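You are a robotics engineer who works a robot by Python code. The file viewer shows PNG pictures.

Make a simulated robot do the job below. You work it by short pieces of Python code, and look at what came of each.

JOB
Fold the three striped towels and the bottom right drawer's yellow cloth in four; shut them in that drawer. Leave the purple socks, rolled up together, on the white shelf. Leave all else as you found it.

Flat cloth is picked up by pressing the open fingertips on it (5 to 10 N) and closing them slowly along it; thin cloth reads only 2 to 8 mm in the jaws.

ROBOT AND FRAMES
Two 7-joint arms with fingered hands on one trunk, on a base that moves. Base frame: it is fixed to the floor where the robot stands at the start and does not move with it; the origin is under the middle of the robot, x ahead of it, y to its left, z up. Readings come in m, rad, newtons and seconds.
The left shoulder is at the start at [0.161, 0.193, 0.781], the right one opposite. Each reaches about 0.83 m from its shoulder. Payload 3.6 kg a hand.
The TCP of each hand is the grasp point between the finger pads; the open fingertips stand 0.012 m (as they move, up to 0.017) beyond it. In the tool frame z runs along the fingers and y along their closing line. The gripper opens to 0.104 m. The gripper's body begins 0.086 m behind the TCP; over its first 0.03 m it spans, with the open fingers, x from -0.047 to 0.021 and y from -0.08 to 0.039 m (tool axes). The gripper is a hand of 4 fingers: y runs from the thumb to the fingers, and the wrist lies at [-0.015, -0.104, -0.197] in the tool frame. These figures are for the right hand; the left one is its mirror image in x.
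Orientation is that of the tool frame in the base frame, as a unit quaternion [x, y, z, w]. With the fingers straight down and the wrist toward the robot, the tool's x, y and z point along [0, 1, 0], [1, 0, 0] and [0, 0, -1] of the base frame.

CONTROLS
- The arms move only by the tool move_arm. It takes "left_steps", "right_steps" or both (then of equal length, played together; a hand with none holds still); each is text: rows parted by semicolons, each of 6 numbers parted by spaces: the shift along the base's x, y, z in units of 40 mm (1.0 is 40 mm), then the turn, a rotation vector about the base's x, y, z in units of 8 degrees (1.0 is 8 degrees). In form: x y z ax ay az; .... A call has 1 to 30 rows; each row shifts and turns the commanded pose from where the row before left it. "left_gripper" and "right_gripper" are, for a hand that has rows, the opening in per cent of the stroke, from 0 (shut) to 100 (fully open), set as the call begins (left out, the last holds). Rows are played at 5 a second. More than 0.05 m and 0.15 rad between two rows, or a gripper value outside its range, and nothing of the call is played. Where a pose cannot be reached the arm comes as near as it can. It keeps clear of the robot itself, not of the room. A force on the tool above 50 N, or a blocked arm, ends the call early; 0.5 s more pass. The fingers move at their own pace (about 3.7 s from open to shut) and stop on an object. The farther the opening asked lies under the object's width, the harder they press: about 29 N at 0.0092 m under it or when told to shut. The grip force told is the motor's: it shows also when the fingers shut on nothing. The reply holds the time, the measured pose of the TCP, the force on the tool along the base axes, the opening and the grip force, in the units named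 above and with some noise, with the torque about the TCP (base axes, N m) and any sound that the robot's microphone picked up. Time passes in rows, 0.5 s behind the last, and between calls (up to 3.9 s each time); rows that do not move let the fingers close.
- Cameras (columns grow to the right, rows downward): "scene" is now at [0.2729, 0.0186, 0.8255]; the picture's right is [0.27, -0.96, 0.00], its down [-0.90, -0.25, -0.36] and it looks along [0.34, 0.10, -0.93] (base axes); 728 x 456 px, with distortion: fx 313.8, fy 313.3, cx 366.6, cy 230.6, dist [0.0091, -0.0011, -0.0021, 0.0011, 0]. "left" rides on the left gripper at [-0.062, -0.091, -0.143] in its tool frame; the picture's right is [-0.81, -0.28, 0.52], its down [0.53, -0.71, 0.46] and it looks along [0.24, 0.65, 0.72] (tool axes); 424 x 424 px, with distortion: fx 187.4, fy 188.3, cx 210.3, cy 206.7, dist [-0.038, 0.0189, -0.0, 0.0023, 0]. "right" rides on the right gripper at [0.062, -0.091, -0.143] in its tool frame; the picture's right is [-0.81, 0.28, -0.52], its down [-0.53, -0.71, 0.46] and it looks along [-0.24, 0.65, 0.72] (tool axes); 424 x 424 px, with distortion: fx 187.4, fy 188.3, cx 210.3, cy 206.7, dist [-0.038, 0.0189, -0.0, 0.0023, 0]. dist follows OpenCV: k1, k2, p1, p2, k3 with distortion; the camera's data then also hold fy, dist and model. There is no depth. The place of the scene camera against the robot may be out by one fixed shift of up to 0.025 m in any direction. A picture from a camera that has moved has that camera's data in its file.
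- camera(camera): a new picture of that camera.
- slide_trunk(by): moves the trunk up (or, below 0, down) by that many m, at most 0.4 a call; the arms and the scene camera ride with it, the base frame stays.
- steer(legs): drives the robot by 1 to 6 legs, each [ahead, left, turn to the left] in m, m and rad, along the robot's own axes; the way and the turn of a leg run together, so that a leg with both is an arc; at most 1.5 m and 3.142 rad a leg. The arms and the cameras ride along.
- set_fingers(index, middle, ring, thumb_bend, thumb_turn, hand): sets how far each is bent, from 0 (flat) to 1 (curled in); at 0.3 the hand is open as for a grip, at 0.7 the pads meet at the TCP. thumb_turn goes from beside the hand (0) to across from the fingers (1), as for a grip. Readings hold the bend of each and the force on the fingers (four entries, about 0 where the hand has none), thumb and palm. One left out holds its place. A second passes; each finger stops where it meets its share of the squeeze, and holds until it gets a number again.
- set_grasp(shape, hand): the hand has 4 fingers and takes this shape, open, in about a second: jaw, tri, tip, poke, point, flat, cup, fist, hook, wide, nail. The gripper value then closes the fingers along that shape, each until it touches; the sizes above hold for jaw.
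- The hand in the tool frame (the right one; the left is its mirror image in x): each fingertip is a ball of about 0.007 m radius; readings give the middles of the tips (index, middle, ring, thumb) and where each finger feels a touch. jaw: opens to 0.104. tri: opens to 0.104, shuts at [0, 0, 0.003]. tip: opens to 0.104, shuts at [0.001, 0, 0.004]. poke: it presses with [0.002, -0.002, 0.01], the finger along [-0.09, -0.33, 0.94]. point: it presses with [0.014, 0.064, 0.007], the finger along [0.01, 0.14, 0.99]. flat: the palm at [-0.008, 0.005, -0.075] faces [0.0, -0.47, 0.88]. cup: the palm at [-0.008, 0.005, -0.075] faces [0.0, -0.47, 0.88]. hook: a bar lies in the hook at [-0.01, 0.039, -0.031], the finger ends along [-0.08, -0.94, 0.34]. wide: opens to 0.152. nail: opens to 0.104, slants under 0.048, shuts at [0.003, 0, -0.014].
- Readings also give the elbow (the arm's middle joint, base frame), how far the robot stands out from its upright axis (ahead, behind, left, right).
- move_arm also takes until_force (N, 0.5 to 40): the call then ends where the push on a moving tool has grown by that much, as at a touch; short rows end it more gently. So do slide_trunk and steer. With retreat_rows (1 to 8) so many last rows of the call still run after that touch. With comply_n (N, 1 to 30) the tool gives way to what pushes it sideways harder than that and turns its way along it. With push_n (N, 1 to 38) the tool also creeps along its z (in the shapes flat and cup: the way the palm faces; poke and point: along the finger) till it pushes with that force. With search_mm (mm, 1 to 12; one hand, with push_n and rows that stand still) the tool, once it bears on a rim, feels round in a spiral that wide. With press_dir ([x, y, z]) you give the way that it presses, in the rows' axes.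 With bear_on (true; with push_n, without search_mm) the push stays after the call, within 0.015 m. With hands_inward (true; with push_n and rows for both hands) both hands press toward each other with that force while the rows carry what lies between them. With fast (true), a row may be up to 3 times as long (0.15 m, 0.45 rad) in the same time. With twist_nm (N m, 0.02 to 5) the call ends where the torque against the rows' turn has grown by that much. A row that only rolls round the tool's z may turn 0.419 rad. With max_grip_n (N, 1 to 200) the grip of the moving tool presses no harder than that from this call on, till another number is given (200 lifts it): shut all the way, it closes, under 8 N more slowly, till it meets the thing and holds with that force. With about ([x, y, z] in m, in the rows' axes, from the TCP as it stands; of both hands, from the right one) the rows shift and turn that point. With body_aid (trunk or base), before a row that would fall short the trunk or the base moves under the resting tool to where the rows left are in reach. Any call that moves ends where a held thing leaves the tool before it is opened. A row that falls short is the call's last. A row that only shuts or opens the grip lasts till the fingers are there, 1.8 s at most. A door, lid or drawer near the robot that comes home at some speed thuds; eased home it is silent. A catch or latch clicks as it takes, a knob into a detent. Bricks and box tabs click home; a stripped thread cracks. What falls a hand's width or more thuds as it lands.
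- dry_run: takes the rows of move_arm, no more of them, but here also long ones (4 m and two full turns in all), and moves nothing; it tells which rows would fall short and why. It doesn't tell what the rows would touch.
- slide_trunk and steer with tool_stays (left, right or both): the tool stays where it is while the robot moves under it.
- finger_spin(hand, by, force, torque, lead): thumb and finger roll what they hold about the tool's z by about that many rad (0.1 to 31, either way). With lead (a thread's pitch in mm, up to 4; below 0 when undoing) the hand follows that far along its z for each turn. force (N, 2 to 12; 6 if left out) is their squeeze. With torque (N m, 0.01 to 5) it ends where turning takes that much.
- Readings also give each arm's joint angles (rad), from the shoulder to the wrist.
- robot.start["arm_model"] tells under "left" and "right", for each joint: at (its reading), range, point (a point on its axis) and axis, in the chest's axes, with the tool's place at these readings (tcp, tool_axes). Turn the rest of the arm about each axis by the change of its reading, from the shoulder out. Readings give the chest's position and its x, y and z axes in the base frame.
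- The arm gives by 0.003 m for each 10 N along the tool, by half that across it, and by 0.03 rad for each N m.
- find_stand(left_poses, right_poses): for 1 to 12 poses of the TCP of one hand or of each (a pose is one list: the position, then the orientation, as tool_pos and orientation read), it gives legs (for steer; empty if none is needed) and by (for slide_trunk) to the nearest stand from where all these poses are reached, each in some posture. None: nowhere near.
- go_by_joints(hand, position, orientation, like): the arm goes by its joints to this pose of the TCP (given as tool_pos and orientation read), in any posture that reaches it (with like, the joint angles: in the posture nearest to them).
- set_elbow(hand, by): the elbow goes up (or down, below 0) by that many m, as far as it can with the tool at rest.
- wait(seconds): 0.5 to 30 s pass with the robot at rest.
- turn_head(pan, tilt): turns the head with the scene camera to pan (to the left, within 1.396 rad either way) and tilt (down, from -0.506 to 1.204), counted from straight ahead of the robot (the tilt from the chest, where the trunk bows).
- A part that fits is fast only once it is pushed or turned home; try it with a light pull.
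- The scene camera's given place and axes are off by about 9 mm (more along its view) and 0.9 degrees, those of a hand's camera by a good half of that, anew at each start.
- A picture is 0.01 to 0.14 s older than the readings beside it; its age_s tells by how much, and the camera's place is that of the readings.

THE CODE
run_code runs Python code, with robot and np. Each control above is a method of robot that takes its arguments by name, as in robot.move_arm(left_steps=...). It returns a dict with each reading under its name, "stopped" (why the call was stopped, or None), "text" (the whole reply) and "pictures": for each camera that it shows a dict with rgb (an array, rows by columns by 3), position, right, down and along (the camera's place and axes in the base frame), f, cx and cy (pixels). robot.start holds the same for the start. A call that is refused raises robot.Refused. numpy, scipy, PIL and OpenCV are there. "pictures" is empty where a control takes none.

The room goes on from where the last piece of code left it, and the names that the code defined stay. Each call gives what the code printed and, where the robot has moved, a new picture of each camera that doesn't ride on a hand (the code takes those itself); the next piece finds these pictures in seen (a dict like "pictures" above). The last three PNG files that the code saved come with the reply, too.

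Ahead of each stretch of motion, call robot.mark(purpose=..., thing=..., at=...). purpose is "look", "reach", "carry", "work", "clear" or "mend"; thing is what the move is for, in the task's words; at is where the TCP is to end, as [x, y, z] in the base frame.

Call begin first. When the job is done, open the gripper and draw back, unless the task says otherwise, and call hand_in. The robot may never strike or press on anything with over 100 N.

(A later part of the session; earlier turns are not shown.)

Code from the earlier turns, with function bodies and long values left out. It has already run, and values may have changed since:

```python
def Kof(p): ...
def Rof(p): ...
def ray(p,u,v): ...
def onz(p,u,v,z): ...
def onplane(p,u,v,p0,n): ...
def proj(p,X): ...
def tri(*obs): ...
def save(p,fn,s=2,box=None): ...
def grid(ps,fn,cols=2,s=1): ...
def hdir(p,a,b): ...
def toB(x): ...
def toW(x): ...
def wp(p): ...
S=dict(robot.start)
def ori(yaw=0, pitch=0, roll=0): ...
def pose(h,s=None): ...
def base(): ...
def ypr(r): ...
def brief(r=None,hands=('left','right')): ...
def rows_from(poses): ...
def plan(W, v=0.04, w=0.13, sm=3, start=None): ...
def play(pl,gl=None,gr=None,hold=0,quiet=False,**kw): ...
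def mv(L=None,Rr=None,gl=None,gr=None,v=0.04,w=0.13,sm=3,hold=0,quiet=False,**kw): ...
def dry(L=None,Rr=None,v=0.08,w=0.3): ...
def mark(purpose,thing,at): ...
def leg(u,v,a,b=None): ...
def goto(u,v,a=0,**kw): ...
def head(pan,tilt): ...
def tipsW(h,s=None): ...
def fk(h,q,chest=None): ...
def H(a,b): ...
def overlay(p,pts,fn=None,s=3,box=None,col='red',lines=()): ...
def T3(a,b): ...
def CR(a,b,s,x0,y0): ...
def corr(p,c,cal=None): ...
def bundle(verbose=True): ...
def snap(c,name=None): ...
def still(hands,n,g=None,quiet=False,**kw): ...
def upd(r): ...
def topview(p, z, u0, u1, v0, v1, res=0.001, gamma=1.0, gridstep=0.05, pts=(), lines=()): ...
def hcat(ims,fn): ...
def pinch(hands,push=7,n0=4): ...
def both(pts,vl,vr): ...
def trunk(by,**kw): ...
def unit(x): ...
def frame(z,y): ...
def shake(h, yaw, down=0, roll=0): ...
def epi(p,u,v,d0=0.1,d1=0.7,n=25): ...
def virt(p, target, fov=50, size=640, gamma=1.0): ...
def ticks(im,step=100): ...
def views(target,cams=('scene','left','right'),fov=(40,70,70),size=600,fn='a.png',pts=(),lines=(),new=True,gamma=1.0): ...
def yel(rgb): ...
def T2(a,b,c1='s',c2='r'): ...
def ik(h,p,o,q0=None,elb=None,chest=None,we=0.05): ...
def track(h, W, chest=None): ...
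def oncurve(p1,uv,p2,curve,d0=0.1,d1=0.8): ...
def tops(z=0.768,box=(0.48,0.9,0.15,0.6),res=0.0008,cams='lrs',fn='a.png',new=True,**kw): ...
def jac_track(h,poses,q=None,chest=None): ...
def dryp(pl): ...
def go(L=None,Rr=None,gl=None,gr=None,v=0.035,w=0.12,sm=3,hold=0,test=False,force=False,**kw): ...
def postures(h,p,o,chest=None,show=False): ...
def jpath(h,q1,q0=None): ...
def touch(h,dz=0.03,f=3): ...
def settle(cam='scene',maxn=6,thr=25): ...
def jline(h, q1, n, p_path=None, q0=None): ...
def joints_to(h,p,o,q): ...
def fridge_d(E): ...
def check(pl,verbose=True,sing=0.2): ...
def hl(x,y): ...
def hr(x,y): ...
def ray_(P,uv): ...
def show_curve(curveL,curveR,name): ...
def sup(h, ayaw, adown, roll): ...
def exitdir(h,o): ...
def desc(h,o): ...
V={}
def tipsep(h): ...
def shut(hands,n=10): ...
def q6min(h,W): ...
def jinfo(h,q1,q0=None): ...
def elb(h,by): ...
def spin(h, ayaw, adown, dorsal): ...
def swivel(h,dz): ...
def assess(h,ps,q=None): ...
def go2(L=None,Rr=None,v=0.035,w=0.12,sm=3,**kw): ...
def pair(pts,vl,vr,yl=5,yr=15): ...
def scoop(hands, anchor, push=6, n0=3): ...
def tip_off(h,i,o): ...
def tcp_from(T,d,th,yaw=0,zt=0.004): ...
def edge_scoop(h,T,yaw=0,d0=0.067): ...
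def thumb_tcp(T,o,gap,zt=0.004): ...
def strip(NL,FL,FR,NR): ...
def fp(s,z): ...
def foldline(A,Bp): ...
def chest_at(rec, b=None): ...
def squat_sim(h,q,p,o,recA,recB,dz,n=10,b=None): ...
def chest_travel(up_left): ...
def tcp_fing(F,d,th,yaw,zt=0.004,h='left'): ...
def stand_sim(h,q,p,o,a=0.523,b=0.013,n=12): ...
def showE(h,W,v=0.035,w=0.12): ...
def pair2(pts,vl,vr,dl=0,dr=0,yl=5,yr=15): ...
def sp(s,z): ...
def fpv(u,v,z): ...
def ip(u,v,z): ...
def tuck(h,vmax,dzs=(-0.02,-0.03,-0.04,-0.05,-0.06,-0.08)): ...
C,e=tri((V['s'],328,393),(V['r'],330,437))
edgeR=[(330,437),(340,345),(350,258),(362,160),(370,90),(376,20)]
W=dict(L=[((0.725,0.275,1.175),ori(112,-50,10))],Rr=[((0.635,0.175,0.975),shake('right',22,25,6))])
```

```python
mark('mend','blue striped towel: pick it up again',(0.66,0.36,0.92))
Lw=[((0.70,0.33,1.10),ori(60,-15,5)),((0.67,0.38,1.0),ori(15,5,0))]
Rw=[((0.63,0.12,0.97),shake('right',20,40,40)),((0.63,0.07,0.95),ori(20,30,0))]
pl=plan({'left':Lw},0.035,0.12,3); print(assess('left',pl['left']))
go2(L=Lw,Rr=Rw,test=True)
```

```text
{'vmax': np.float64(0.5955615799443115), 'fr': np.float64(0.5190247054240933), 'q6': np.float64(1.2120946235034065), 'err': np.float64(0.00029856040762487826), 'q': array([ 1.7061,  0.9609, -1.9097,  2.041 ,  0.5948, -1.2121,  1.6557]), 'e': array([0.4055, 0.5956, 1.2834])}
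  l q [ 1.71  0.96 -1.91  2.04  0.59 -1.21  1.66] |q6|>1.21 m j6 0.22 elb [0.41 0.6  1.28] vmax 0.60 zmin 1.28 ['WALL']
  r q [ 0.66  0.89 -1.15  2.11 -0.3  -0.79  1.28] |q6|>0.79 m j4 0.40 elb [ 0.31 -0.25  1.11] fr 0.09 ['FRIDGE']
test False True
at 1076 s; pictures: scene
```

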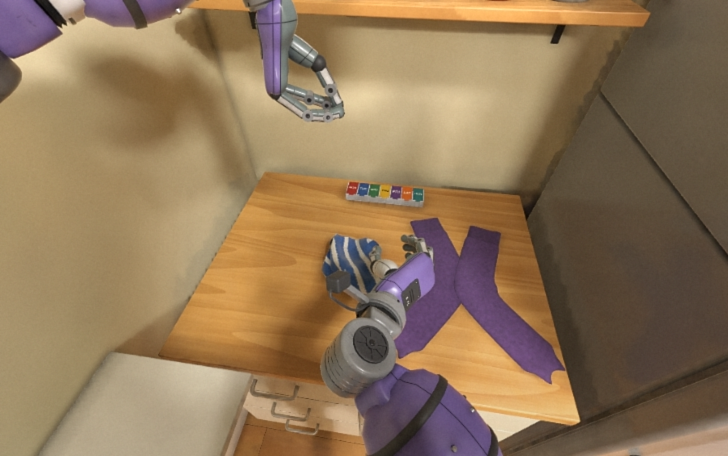

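```python
Lw=[((0.72,0.30,1.11),ori(65,-18,5)),((0.72,0.32,1.03),ori(22,2,0))]
Rw=[((0.64,0.13,0.97),shake('right',20,28,12)),((0.66,0.075,0.96),shake('right',18,35,25))]
pl=plan({'left':Lw},0.035,0.12,3); print(assess('left',pl['left']))
if go(L=Lw,Rr=Rw,test=True):
    go(L=Lw,Rr=Rw,gl=32)
    elb('left',-0.22)
    views((0.68,0.27,0.78),cams=('scene','left','right'),fov=(26,50,50),size=640)
    tops(0.768,box=(0.54,0.82,0.15,0.40),res=0.0004,cams='sl',fn='b.png',new=False)
```

```text
{'vmax': np.float64(0.5298814961648908), 'fr': np.float64(0.4927518337921182), 'q6': np.float64(1.3262501054273623), 'err': np.float64(0.0002189990028392649), 'q': array([ 1.773 ,  0.6813, -1.853 ,  1.7942,  0.8263, -1.3263,  1.6905]), 'e': array([0.4645, 0.5299, 1.2999])}
  l q [ 1.77  0.68 -1.85  1.79  0.83 -1.33  1.69] |q6|>1.33 m j6 0.21 elb [0.46 0.53 1.3 ] vmax 0.53 zmin 1.30 
  r q [ 0.3   0.36 -0.82  1.92 -0.9  -1.23  2.17] |q6|>1.23 m j2 0.48 elb [ 0.26 -0.12  1.01] fr 0.20 
test True True
  l q [ 1.77  0.68 -1.85  1.79  0.83 -1.33  1.69] |q6|>1.33 m j6 0.21 elb [0.46 0.53 1.3 ] vmax 0.53 zmin 1.30 
  r q [ 0.3   0.36 -0.82  1.92 -0.9  -1.23  2.17] |q6|>1.23 m j2 0.48 elb [ 0.26 -0.12  1.01] fr 0.20 
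t 1079.6 stopped None base [ 0.1874  0.165  -0.004 ] chest [0.1823 0.1644 1.3049] trunk [-0.523, 0.013]
  left [0.72   0.3199 1.0295] ypr [21.7  2.2 -0.1] F [0.6 0.3 0.1] gap 0.0322 grip 0.1 ff [0.0, 0.0, 0.0, 0.0, 0.0, 0.0] elb [0.46 0.53 1.3 ]
  right [0.6604 0.0752 0.9596] ypr [-33.6  30.7  48.1] F [-0.7 -0.3  1.9] gap 0.0364 grip 0.1 ff [0.1, 0.0, 0.0, 0.1, 0.1, 0.0] elb [ 0.25 -0.11  1.  ]
left elbow [0.411 0.452 1.087] [0.862, 0.365, -0.571, 1.796, 0.129, -1.758, 0.894] None
at 1082 s; pictures: scene, a.png, b.png
```

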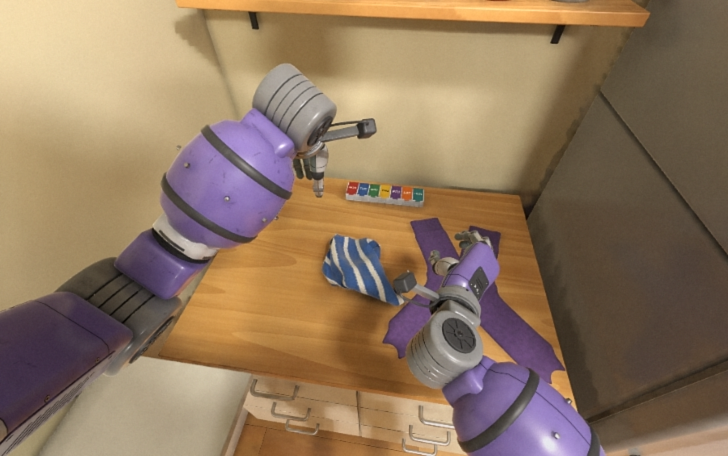

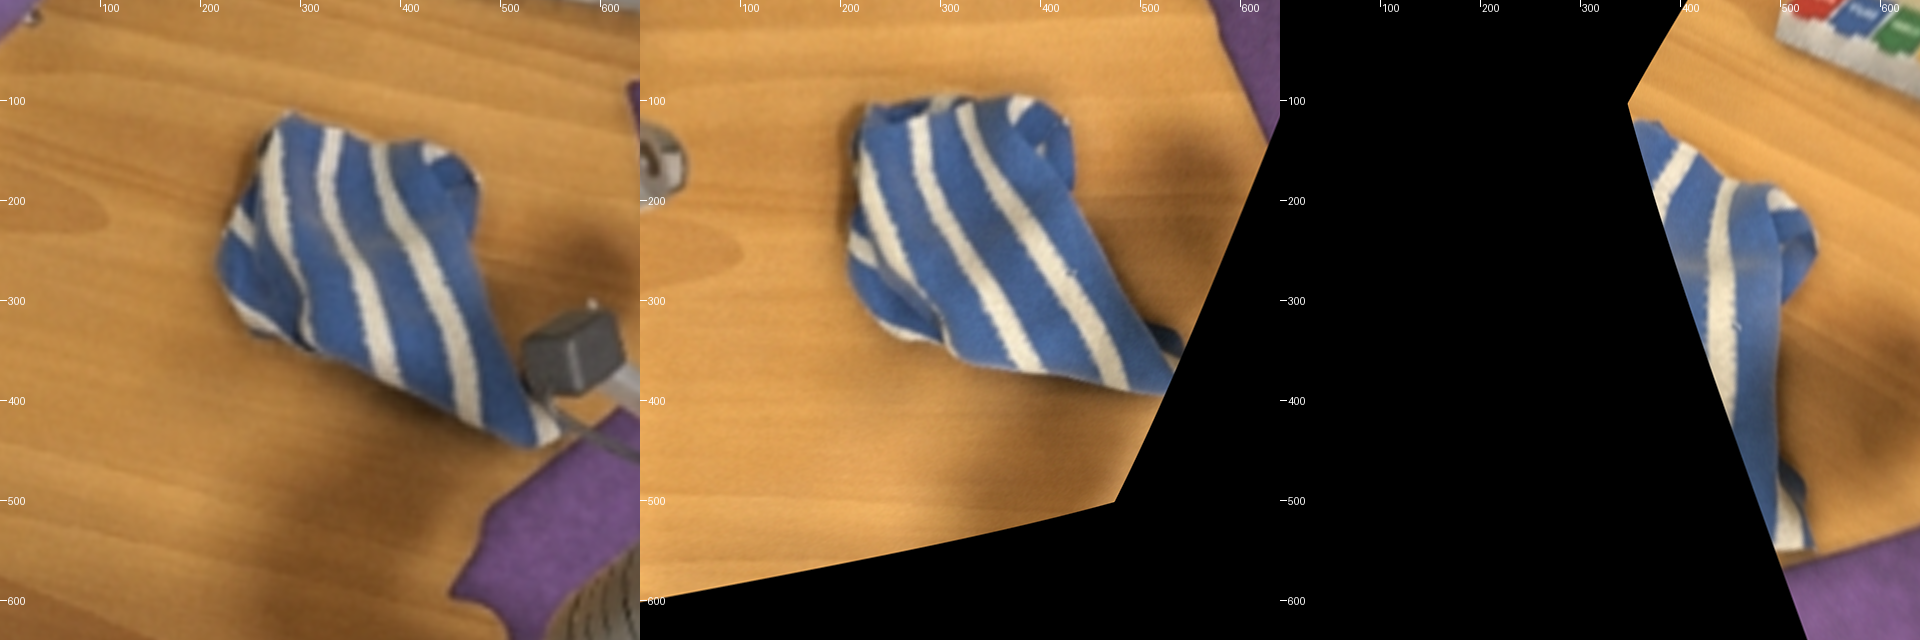

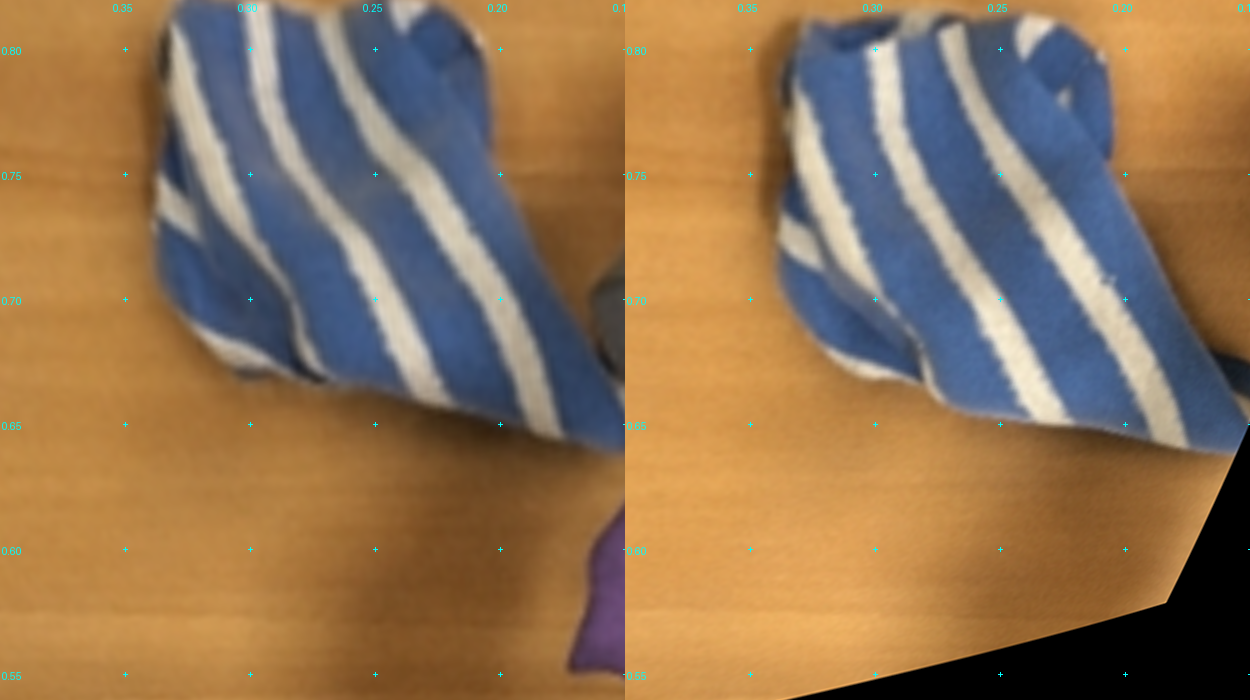

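```python
print(tri((V['s'],390,300),(V['l'],370,290)), tri((V['s'],425,255),(V['l'],400,240)))
oP=ori(12,4,0); G=np.array([0.690,0.222,0.785])
Rw=[((0.675,0.17,0.90),ori(15,22,0)),(G+[0,0,0.05],oP)]
Lw=[((0.70,0.38,1.02),ori(0,10,0)),((0.69,0.42,1.0),ori(-20,25,-25))]
go2(L=Lw,Rr=Rw,test=True)
```

```text
(array([0.6961, 0.2386, 0.7877]), [0.0027, 0.0027]) (array([0.7215, 0.2241, 0.7987]), [0.0008, 0.0008])
would lower left -0.03
would lower right -0.017
  l q [ 0.33  0.92 -0.22  1.73  1.44 -0.59 -0.08] |q6|>0.59 m j6 0.26 elb [0.26 0.6  1.11] vmax 0.60 zmin 1.08 ['WALL']
  r q [ 0.9   0.16 -1.23  1.3   0.13 -1.03  1.02] |q6|>0.99 m j2 0.56 elb [ 0.41 -0.05  1.07] fr 0.11 ['FRIDGE']
test False True
at 1082 s; pictures: scene
```

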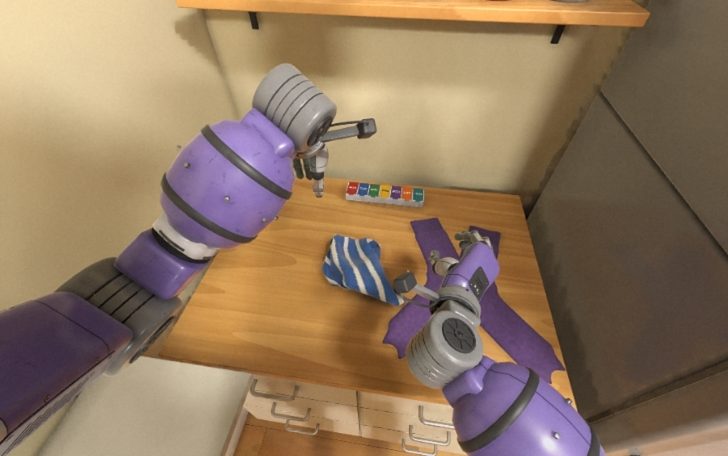

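```python
mark('reach','blue striped towel',G)
Rw=[((0.675,0.18,0.90),shake('right',15,50,40)),(G+[0,0,0.045],oP)]
Lw=[((0.715,0.38,1.02),ori(20,5,0)),((0.71,0.44,1.01),ori(18,10,0))]
go2(L=Lw,Rr=Rw,gr=48)
print(np.round(tipsW('right'),3).tolist())
views((0.68,0.22,0.785),cams=('scene','left','right'),fov=(22,40,55),size=560,pts=[np.r_[x[:2],0.775] for x in tipsW('right')])
```

```text
l q [ 0.62  0.67 -0.39  1.92  0.23 -1.43  0.8 ] |q6|>1.43 m j6 0.26 elb [0.34 0.54 1.09] vmax 0.54 zmin 1.08 
  r q [ 0.83  0.12 -1.12  1.28  0.08 -1.02  0.93] |q6|>1.02 m j2 0.52 elb [ 0.4  -0.04  1.06] fr 0.18 
t 1085.0 stopped None base [ 0.1874  0.165  -0.004 ] chest [0.1822 0.1646 1.305 ] trunk [-0.523, 0.013]
  left [0.7111 0.4399 1.0099] ypr [18.   9.9 -0.3] F [ 1.  -0.  -0.2] gap 0.0322 grip 0.1 ff [0.1, 0.0, 0.1, 0.0, 0.1, 0.0] elb [0.34 0.54 1.08]
  right [0.6898 0.2217 0.8303] ypr [12.4  3.9 -0.1] F [ 0.2 -1.6 -0.3] gap 0.0489 grip 0.1 ff [0.0, 0.0, 0.0, 0.1, 0.1, 0.0] elb [ 0.4  -0.04  1.06]
[[0.72, 0.235, 0.828], [0.724, 0.218, 0.829], [0.727, 0.202, 0.833], [0.657, 0.215, 0.825]]
at 1085 s; pictures: scene, a.png
```

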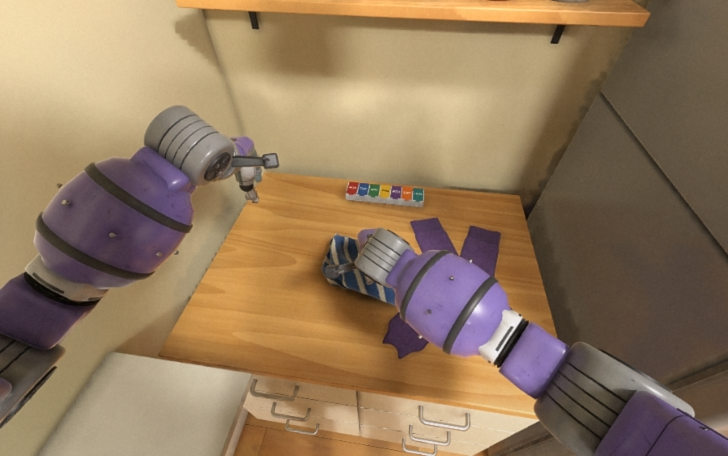

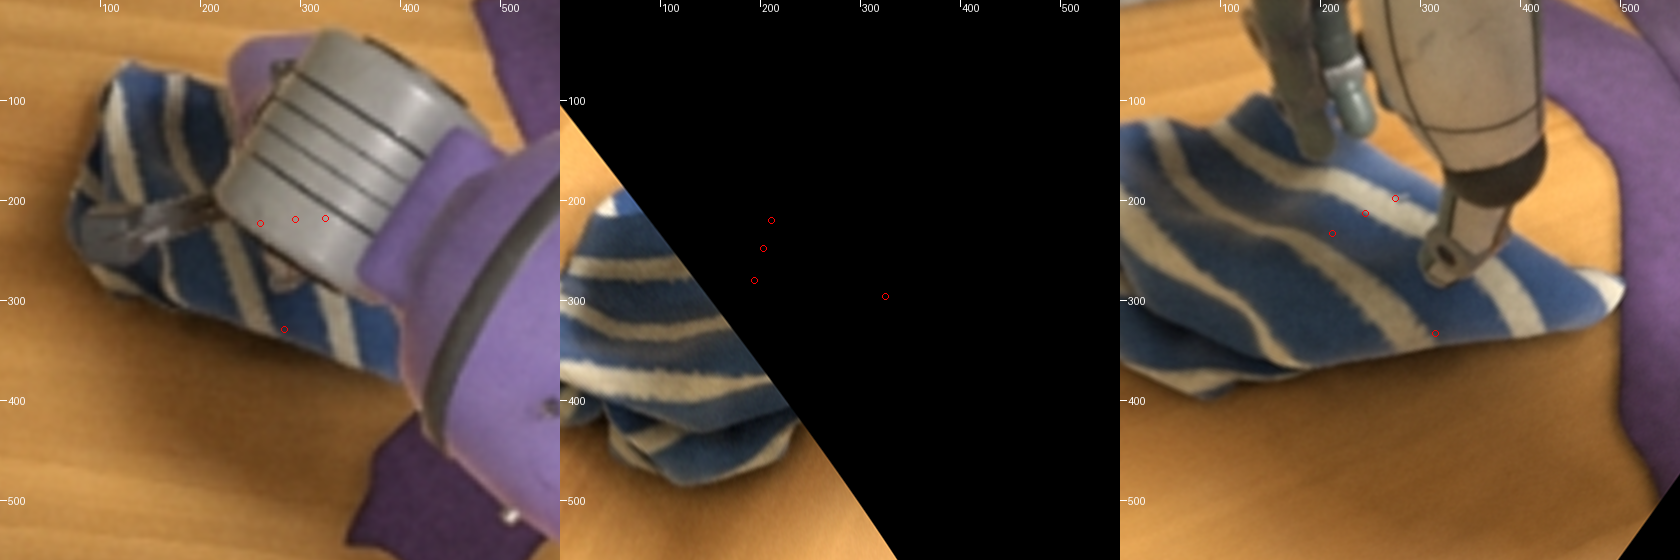

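```python
play(plan({'right':[(np.array([0.686,0.224,0.79]),oP),(np.array([0.686,0.224,0.768]),oP)]},0.006,0.1,1),until_force=2.5,quiet=True)
still(['right'],12,g=0,push_n=3,max_grip_n=200); print(tipsep('right'))
mark('carry','blue striped towel',(0.72,0.22,1.24))
Rw=[((0.69,0.23,0.90),oP),((0.70,0.22,1.08),ori(15,30,0)),((0.73,0.20,1.24),ori(15,55,0))]
go2(Rr=Rw,v=0.025,test=True)
for dn in (-15,-30):
    go2(L=[((0.70,0.36,0.98),shake('left',-40,15,30)),((0.70,0.29,0.94),shake('left',-70,dn,0))],test=True)
```

```text
t 1093.2 stopped None base [ 0.1874  0.165  -0.004 ] chest [0.1823 0.1644 1.3048] trunk [-0.523, 0.013]
  right [0.6858 0.2239 0.7758] ypr [11.9  4.2 -0.1] F [ 1.  -1.8  2.7] gap 0.0 grip 29.6 ff [0.0, 0.0, 0.1, 0.0, 0.0, 0.0] elb [ 0.39 -0.02  1.05]
[0.0137 0.0122 0.0097]
  r q [ 1.07  0.34 -0.94  2.07 -0.24 -1.17  0.97] |q6|>0.88 m j4 0.44 elb [ 0.45 -0.11  1.13] fr 0.12 
test True True
  l q [ 0.49  0.52 -0.79  1.06  0.4   0.77  1.99] |q6|>0.03 m j4 0.52 elb [0.31 0.49 1.04] vmax 0.54 zmin 1.01 ['SING']
test False True
  l q [ 0.57  0.32 -0.76  0.66  0.37  1.14  2.15] |q6|>0.01 m j4 0.52 elb [0.34 0.43 1.03] vmax 0.54 zmin 1.01 ['SING']
test False True
at 1093 s; pictures: scene
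```

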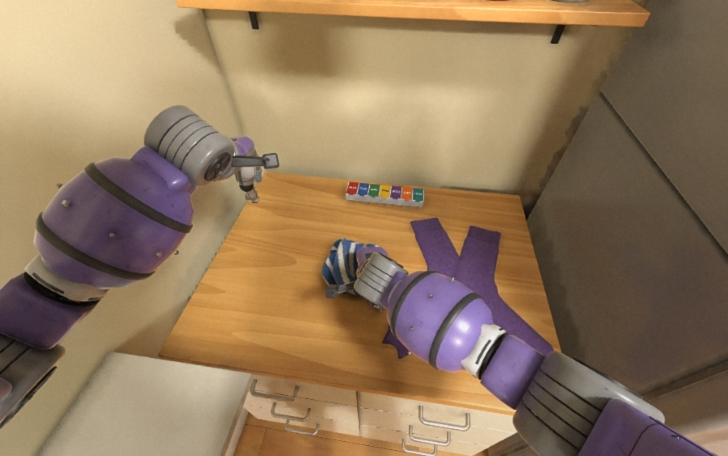

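```python
Rw=[((0.69,0.23,0.90),oP),((0.705,0.24,1.08),ori(10,30,0)),((0.74,0.23,1.24),ori(10,55,0))]
go2(Rr=Rw,v=0.025)
print(tipsep('right'))
if 'leant' not in S['text']:
    upd(robot.wait(seconds=1.5)); views((0.73,0.24,1.05),cams=('scene','left','right'),fov=(50,70,90),size=640,gamma=0.9)
```

```text
r q [ 1.13  0.21 -1.02  1.95 -0.36 -1.28  1.02] |q6|>0.88 m j2 0.47 elb [ 0.46 -0.07  1.13] fr 0.16 
t 1097.7 stopped None base [ 0.1874  0.165  -0.004 ] chest [0.1829 0.1645 1.3043] trunk [-0.523, 0.013]
  right [0.7396 0.2299 1.2388] ypr [10.2 55.   0. ] F [-1.  -0.8  1.3] gap 0.0 grip 28.9 ff [0.0, 0.0, 0.1, 0.0, 0.1, 0.0] elb [ 0.46 -0.07  1.13]
[0.0109 0.011  0.0085]
at 1100 s; pictures: scene, a.png
```

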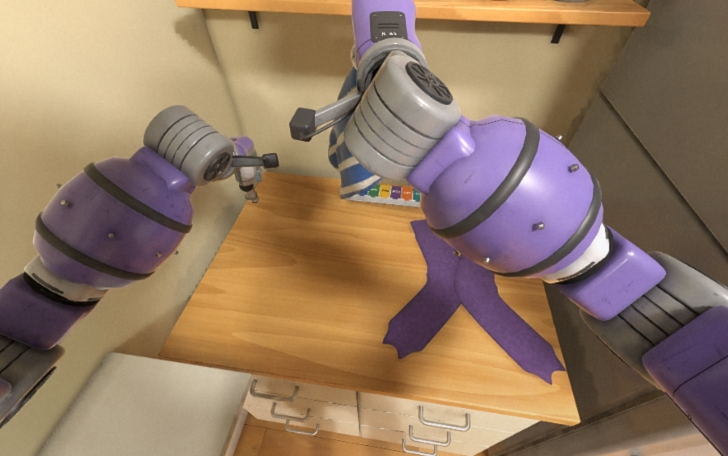

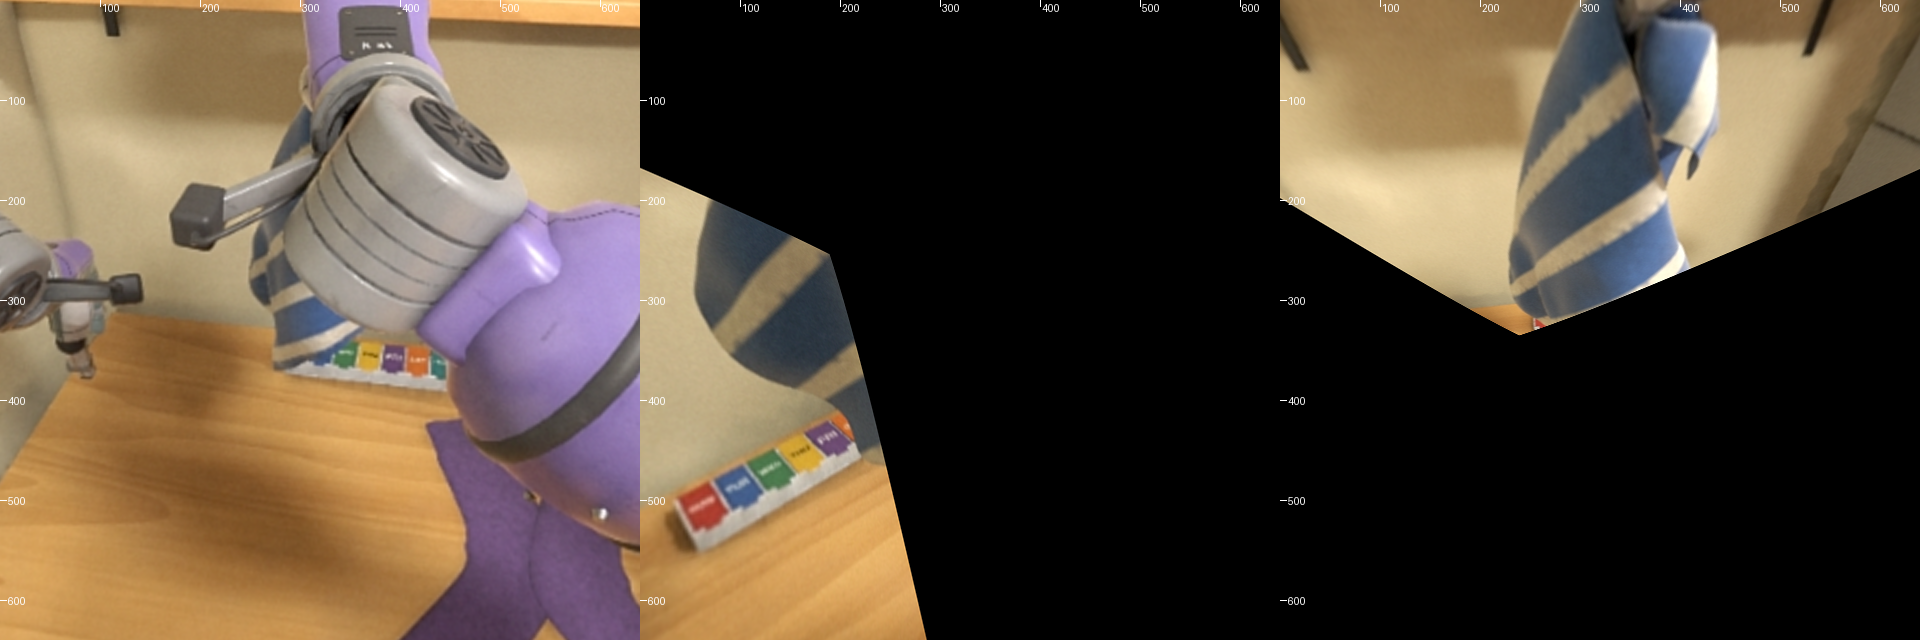

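```python
C,e=tri((V['s'],273,372),(V['l'],222,460)); print(C,e)
for dz in (0,-0.05,-0.08):
    q=swivel('left',dz)[0] if dz else None
    for W in ([((0.71,0.40,1.01),ori(-35,8,0)),((0.71,0.35,1.0),shake('left',-80,0,0))],
              [((0.72,0.39,1.01),ori(-40,0,-20)),((0.72,0.34,1.0),shake('left',-90,-5,-10))]):
        pl=plan({'left':W},0.035,0.12,3); a=assess('left',pl['left'],q); print(dz,round(a['vmax'],3),round(a['q6'],2),a['q'].round(2),a['e'].round(2))
```

```text
[0.7386 0.281  0.9897] [0.0086, 0.0086]
0 0.581 0.86 [ 0.38  0.42 -0.    1.29  2.03 -0.86 -0.07] [0.29 0.48 1.03]
0 0.562 1.13 [ 0.56  0.38  0.03  1.06  1.92 -1.13  0.1 ] [0.34 0.47 1.04]
-0.05 0.517 1.16 [ 0.44  0.14  0.4   1.29  1.59 -1.16  0.01] [0.31 0.41 1.01]
-0.05 0.494 1.38 [ 0.61  0.15  0.44  1.06  1.49 -1.38  0.13] [0.36 0.41 1.03]
-0.08 0.442 1.45 [ 0.59 -0.09  0.78  1.29  1.23 -1.45 -0.04] [0.35 0.35 1.02]
-0.08 0.436 1.48 [ 0.74 -0.03  0.84  1.06  1.1  -1.62  0.07] [0.39 0.37 1.05]
at 1100 s; pictures: none, as the robot has not moved
```

```python
mark('reach','blue striped towel corner',(0.73,0.28,1.0))
elb('left',-0.05)
W=[((0.72,0.40,1.01),ori(-38,4,-10)),((0.71,0.355,1.0),shake('left',-84,-3,-5))]
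go(L=W,gl=35)
if 'leant' not in S['text']:
    views((0.73,0.27,1.01),cams=('scene','left'),fov=(24,45),size=700,gamma=0.85)
```

```text
left elbow [0.334 0.469 1.039] [0.539, 0.382, -0.112, 1.915, 0.072, -1.48, 0.482] None
  l q [ 0.49  0.17  0.4   1.2   1.59 -1.25  0.09] |q6|>1.25 m j6 0.54 elb [0.32 0.42 1.02] vmax 0.51 zmin 1.02 
t 1106.5 stopped None base [ 0.1874  0.165  -0.004 ] chest [0.1827 0.1645 1.3046] trunk [-0.523, 0.013]
  left [0.7101 0.3546 1.0007] ypr [ 125.1 -119.5  -84.2] F [-0.9 -2.  -1.6] gap 0.0348 grip 0.1 ff [0.0, 0.1, 0.0, 0.0, 0.0, 0.1] elb [0.32 0.43 1.02]
at 1107 s; pictures: scene, a.png
```

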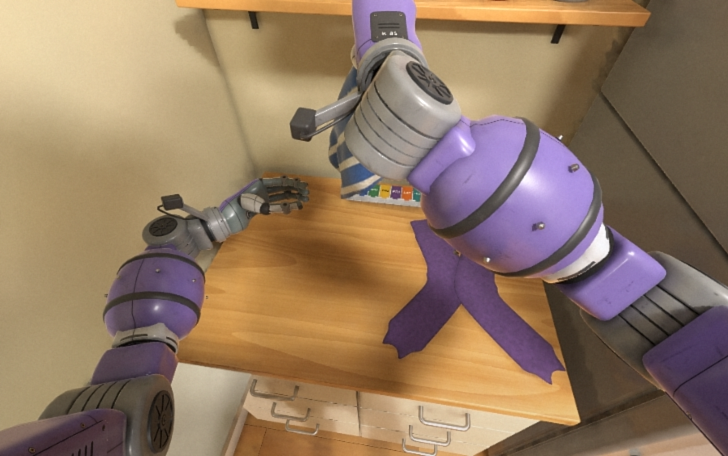

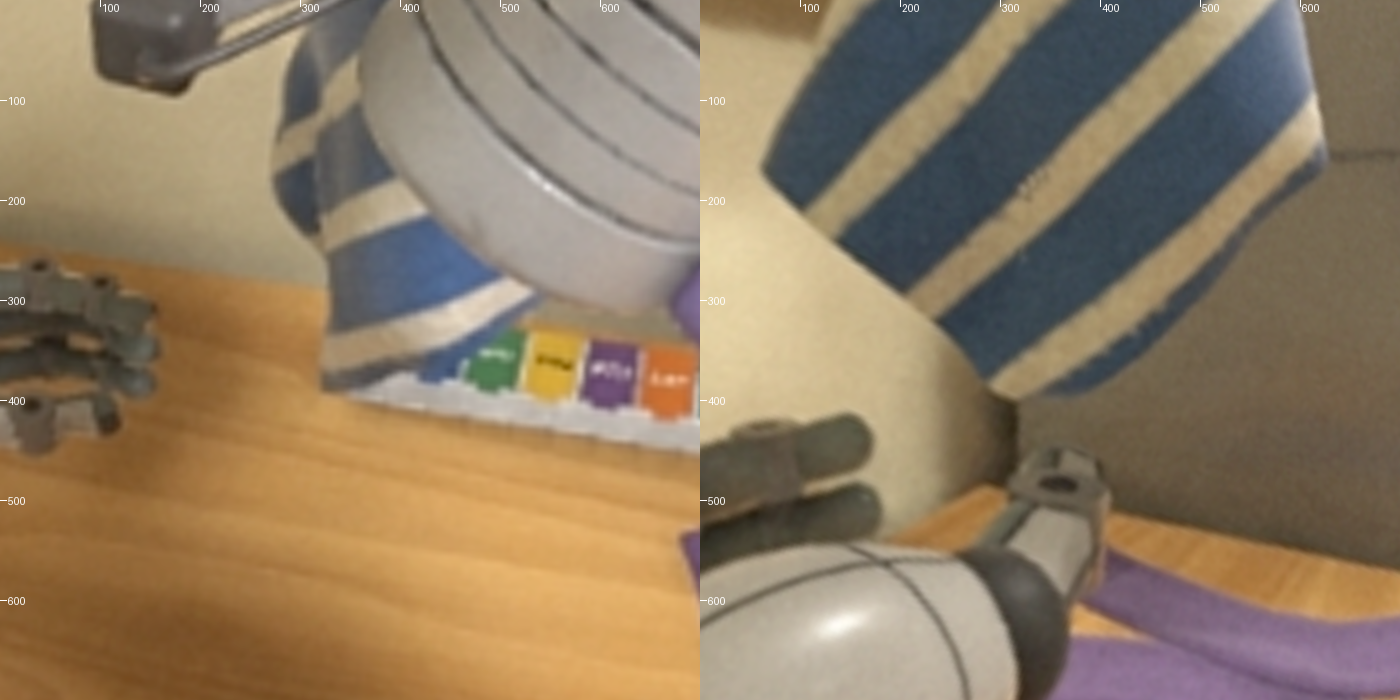

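```python
hemS=[(322,390),(323,350),(328,280),(322,245),(285,215),(272,170)]
sideS=[(322,390),(370,385),(420,360),(480,328),(540,295)]
for px in [(320,398),(298,388),(260,345),(220,303),(118,222)]: print('hem',px,[(np.round(x[0],3),x[1]) for x in oncurve(V['l'],px,V['s'],hemS)[:3]])
for px in [(350,395),(390,390),(450,345),(510,275),(560,210)]: print('side',px,[(np.round(x[0],3),x[1]) for x in oncurve(V['l'],px,V['s'],sideS)[:3]])
print(tri((V['s'],324,355),(V['l'],298,388)),tri((V['s'],322,232),(V['l'],220,303)),tri((V['s'],275,160),(V['l'],118,222)))
```

```text
hem (320, 398) [(array([0.734, 0.281, 0.997]), np.float64(0.8))]
hem (298, 388) [(array([0.741, 0.282, 1.   ]), np.float64(0.7))]
hem (260, 345) [(array([0.753, 0.284, 1.012]), np.float64(1.3))]
hem (220, 303) [(array([0.764, 0.288, 1.024]), np.float64(0.4))]
hem (118, 222) [(array([0.78 , 0.312, 1.049]), np.float64(4.3))]
side (350, 395) [(array([0.736, 0.26 , 0.993]), np.float64(0.3))]
side (390, 390) [(array([0.713, 0.276, 1.001]), np.float64(6.5))]
side (450, 345) [(array([0.697, 0.272, 1.015]), np.float64(9.7))]
side (510, 275) [(array([0.684, 0.261, 1.034]), np.float64(0.2))]
side (560, 210) [(array([0.676, 0.243, 1.052]), np.float64(0.4))]
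(array([0.7398, 0.2819, 0.9984]), [0.0014, 0.0014]) (array([0.7669, 0.2884, 1.0271]), [0.0041, 0.0041]) (array([0.7824, 0.3102, 1.0492]), [0.0008, 0.0008])
at 1107 s; pictures: none, as the robot has not moved
```

```python
for pos,yy in [((0.76,0.25,1.24),70),((0.75,0.25,1.24),65)]:
    print(go2(Rr=[(pos,ori(yy,55,0))],test=True))
```

```text
r q [ 1.85  0.5  -1.84  1.37  0.66  0.45  1.01] |q6|>0.04 m j4 0.54 elb [ 0.49 -0.15  1.32] fr 0.05 ['FRIDGE', 'SING']
test False True
False
  r q [ 1.75  0.56 -1.68  1.52  0.67  0.24  0.91] |q6|>0.02 m j4 0.54 elb [ 0.48 -0.17  1.3 ] fr 0.05 ['FRIDGE', 'SING']
test False True
False
at 1107 s; pictures: scene
```

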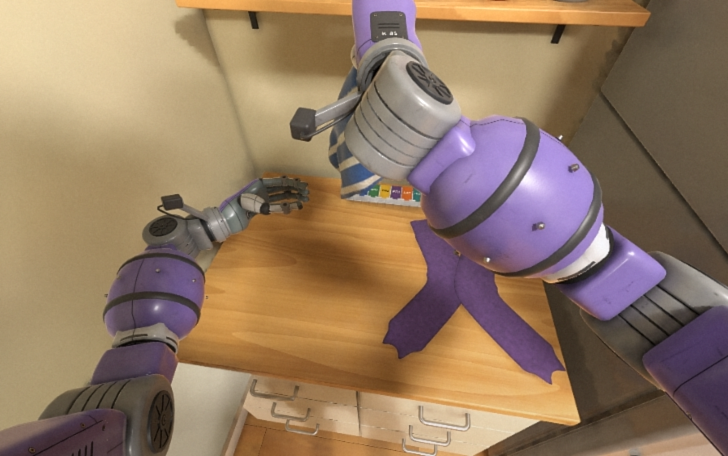

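```python
for dz in (-0.04,-0.07,-0.1):
    q,d=swivel('right',dz)
    for pos,yy,pp in [((0.75,0.25,1.24),70,50),((0.74,0.25,1.235),70,38)]:
        pl=plan({'right':[(pos,ori(yy,pp,0))]},0.035,0.12,3); a=assess('right',pl['right'],q); print(round(d,3),yy,pp,round(a['fr'],3),round(a['q6'],2),a['q'].round(2),a['e'].round(2))
```

```text
-0.039 70 50 0.053 0.2 [ 1.37  0.44 -1.    1.42  2.03 -0.55 -0.82] [ 0.48 -0.14  1.21]
-0.039 70 38 0.075 0.58 [ 1.46  0.42 -1.02  1.43  1.76 -0.72 -0.51] [ 0.49 -0.14  1.23]
-0.07 70 50 0.084 0.47 [ 1.29  0.38 -0.85  1.42  1.86 -0.65 -0.75] [ 0.48 -0.13  1.19]
-0.07 70 38 0.117 0.83 [ 1.29  0.29 -0.7   1.43  1.51 -0.95 -0.5 ] [ 0.48 -0.1   1.19]
-0.08 70 50 0.138 0.75 [ 1.15  0.22 -0.54  1.42  1.58 -0.88 -0.7 ] [ 0.47 -0.08  1.15]
-0.08 70 38 0.173 0.97 [ 1.18  0.11 -0.43  1.43  1.29 -1.17 -0.54] [ 0.48 -0.05  1.15]
at 1107 s; pictures: none, as the robot has not moved
```

```python
elb('right',-0.075)
W=[((0.745,0.255,1.24),ori(68,42,0))]
pl=plan({'right':W},0.035,0.12,3); a=assess('right',pl['right']); print(a)
if a['fr']>0.12:
    go(Rr=W,w=0.08)
    if 'leant' not in S['text']:
        upd(robot.wait(seconds=1.5)); views((0.71,0.26,1.02),cams=('scene','left'),fov=(24,45),size=700,gamma=0.85)
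```

```text
right elbow [0.396 0.017 1.061] [0.785, -0.094, -0.648, 1.955, -0.463, -1.07, 0.532] None
{'vmax': np.float64(0.010111681895030561), 'fr': np.float64(0.11557524352904525), 'q6': np.float64(0.756624224530809), 'err': np.float64(0.0002973647775689685), 'q': array([ 1.2748,  0.3032, -0.73  ,  1.4563,  1.5149, -0.8395, -0.4863]), 'e': array([ 0.4804, -0.105 ,  1.1819])}
at 1108 s; pictures: scene
```

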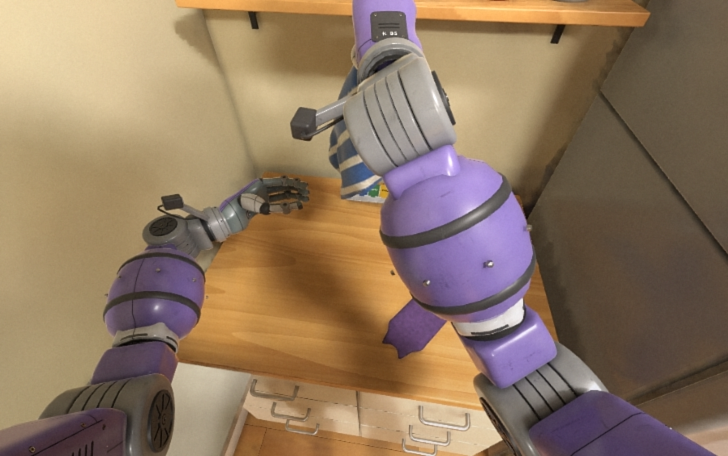

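```python
W=[((0.74,0.275,1.24),ori(66,37,0))]
pl=plan({'right':W},0.035,0.12,3); a=assess('right',pl['right']); print(a['fr'])
if a['fr']>0.125:
    go(Rr=W,L=[((0.695,0.375,1.0),shake('left',-84,-10,0))],w=0.08)
    if 'leant' not in S['text']:
        upd(robot.wait(seconds=1.5)); views((0.70,0.28,1.02),cams=('scene','left'),fov=(24,45),size=700,gamma=0.85)
```

```text
0.14652040194341
  l q [ 0.48  0.2   0.42  1.08  1.81 -1.3  -0.08] |q6|>1.21 m j2 0.60 elb [0.32 0.43 1.02] vmax 0.43 zmin 1.02 
  r q [ 1.27  0.2  -0.67  1.47  1.29 -0.97 -0.34] |q6|>0.91 m j2 0.32 elb [ 0.49 -0.07  1.18] fr 0.15 
t 1112.0 stopped None base [ 0.1874  0.165  -0.004 ] chest [0.1824 0.1644 1.3049] trunk [-0.523, 0.013]
  left [0.694  0.3753 0.9994] ypr [-173.7 -180.   -79.7] F [-0.9 -2.2 -1.4] gap 0.0348 grip 0.2 ff [0.2, 0.0, 0.1, 0.0, 0.0, 0.0] elb [0.32 0.43 1.02]
  right [0.7391 0.2753 1.2407] ypr [66.1 37.  -0.1] F [-1.5  0.2  1.4] gap 0.0 grip 28.9 ff [0.1, 0.0, 0.1, 0.1, 0.0, 0.1] elb [ 0.49 -0.1   1.21]
at 1114 s; pictures: scene, a.png
```

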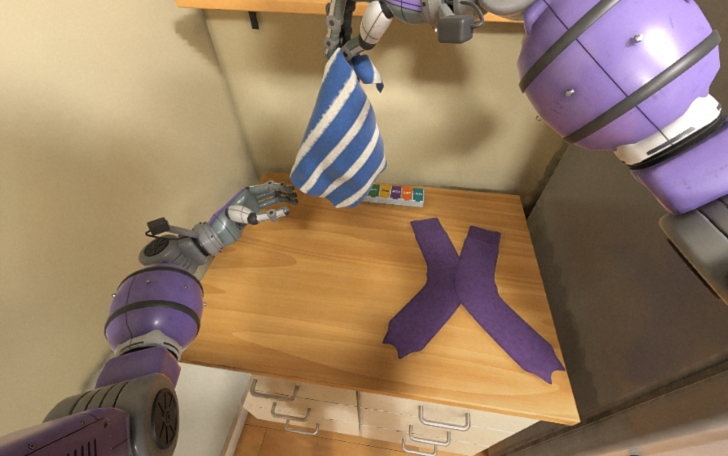

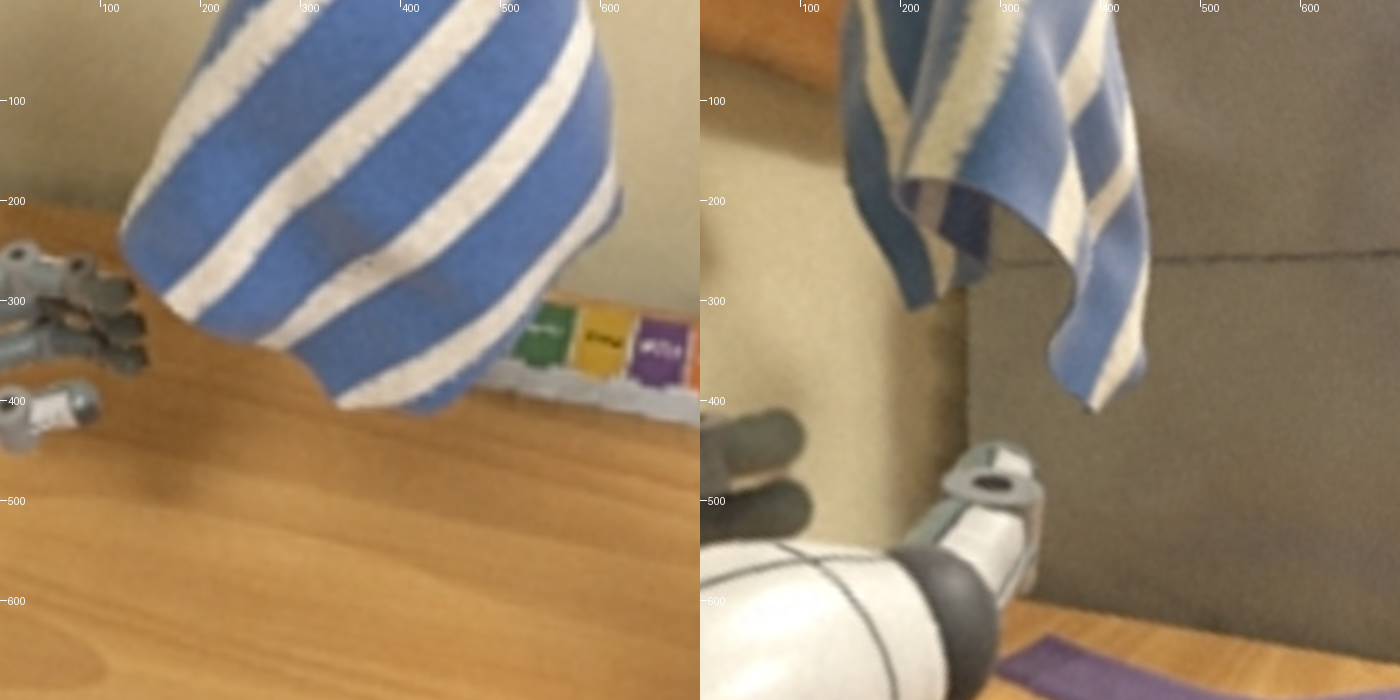

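```python
import linecache
views((0.70,0.28,1.08),fov=(70,90,90),size=600,fn='a.png')
brief()
```

```text
t 1113.6 stopped None base [ 0.1874  0.165  -0.004 ] chest [0.1823 0.1644 1.3049] trunk [-0.523, 0.013]
  left [0.6943 0.3753 0.9995] ypr [-173.7 -180.   -79.7] F [-1.  -2.2 -1.3] gap 0.0348 grip 0.1 ff [0.0, 0.0, 0.0, 0.0, 0.0, 0.0] elb [0.32 0.43 1.02]
  right [0.7389 0.2755 1.2403] ypr [66.  37.  -0.1] F [-1.6  0.2  1.3] gap 0.0 grip 29.4 ff [0.1, 0.0, 0.0, 0.1, 0.0, 0.1] elb [ 0.49 -0.1   1.21]
at 1114 s; pictures: a.png
```

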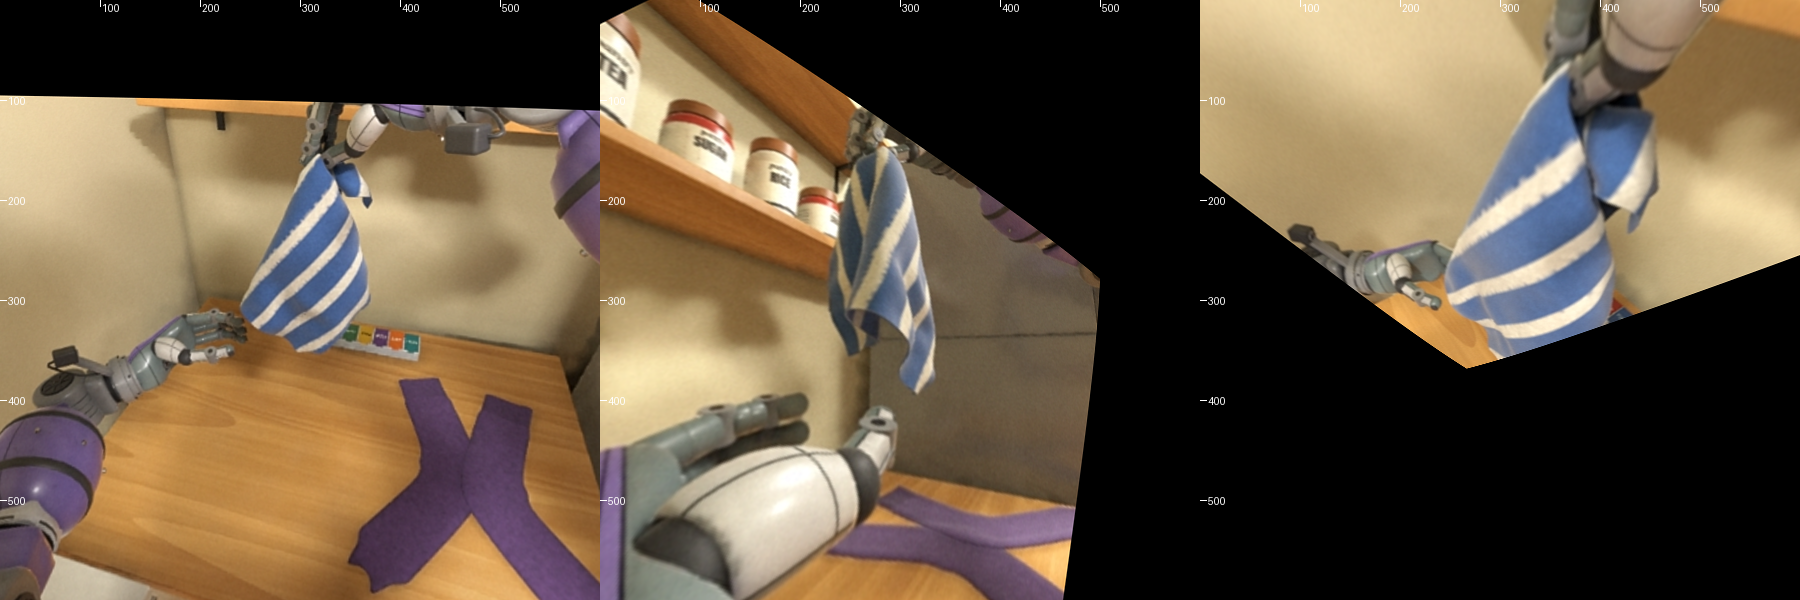

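```python
views((0.70,0.27,1.04),cams=('scene','left'),fov=(28,45),size=800,fn='a.png',gamma=0.8)
```

```text
at 1114 s; pictures: a.png
```

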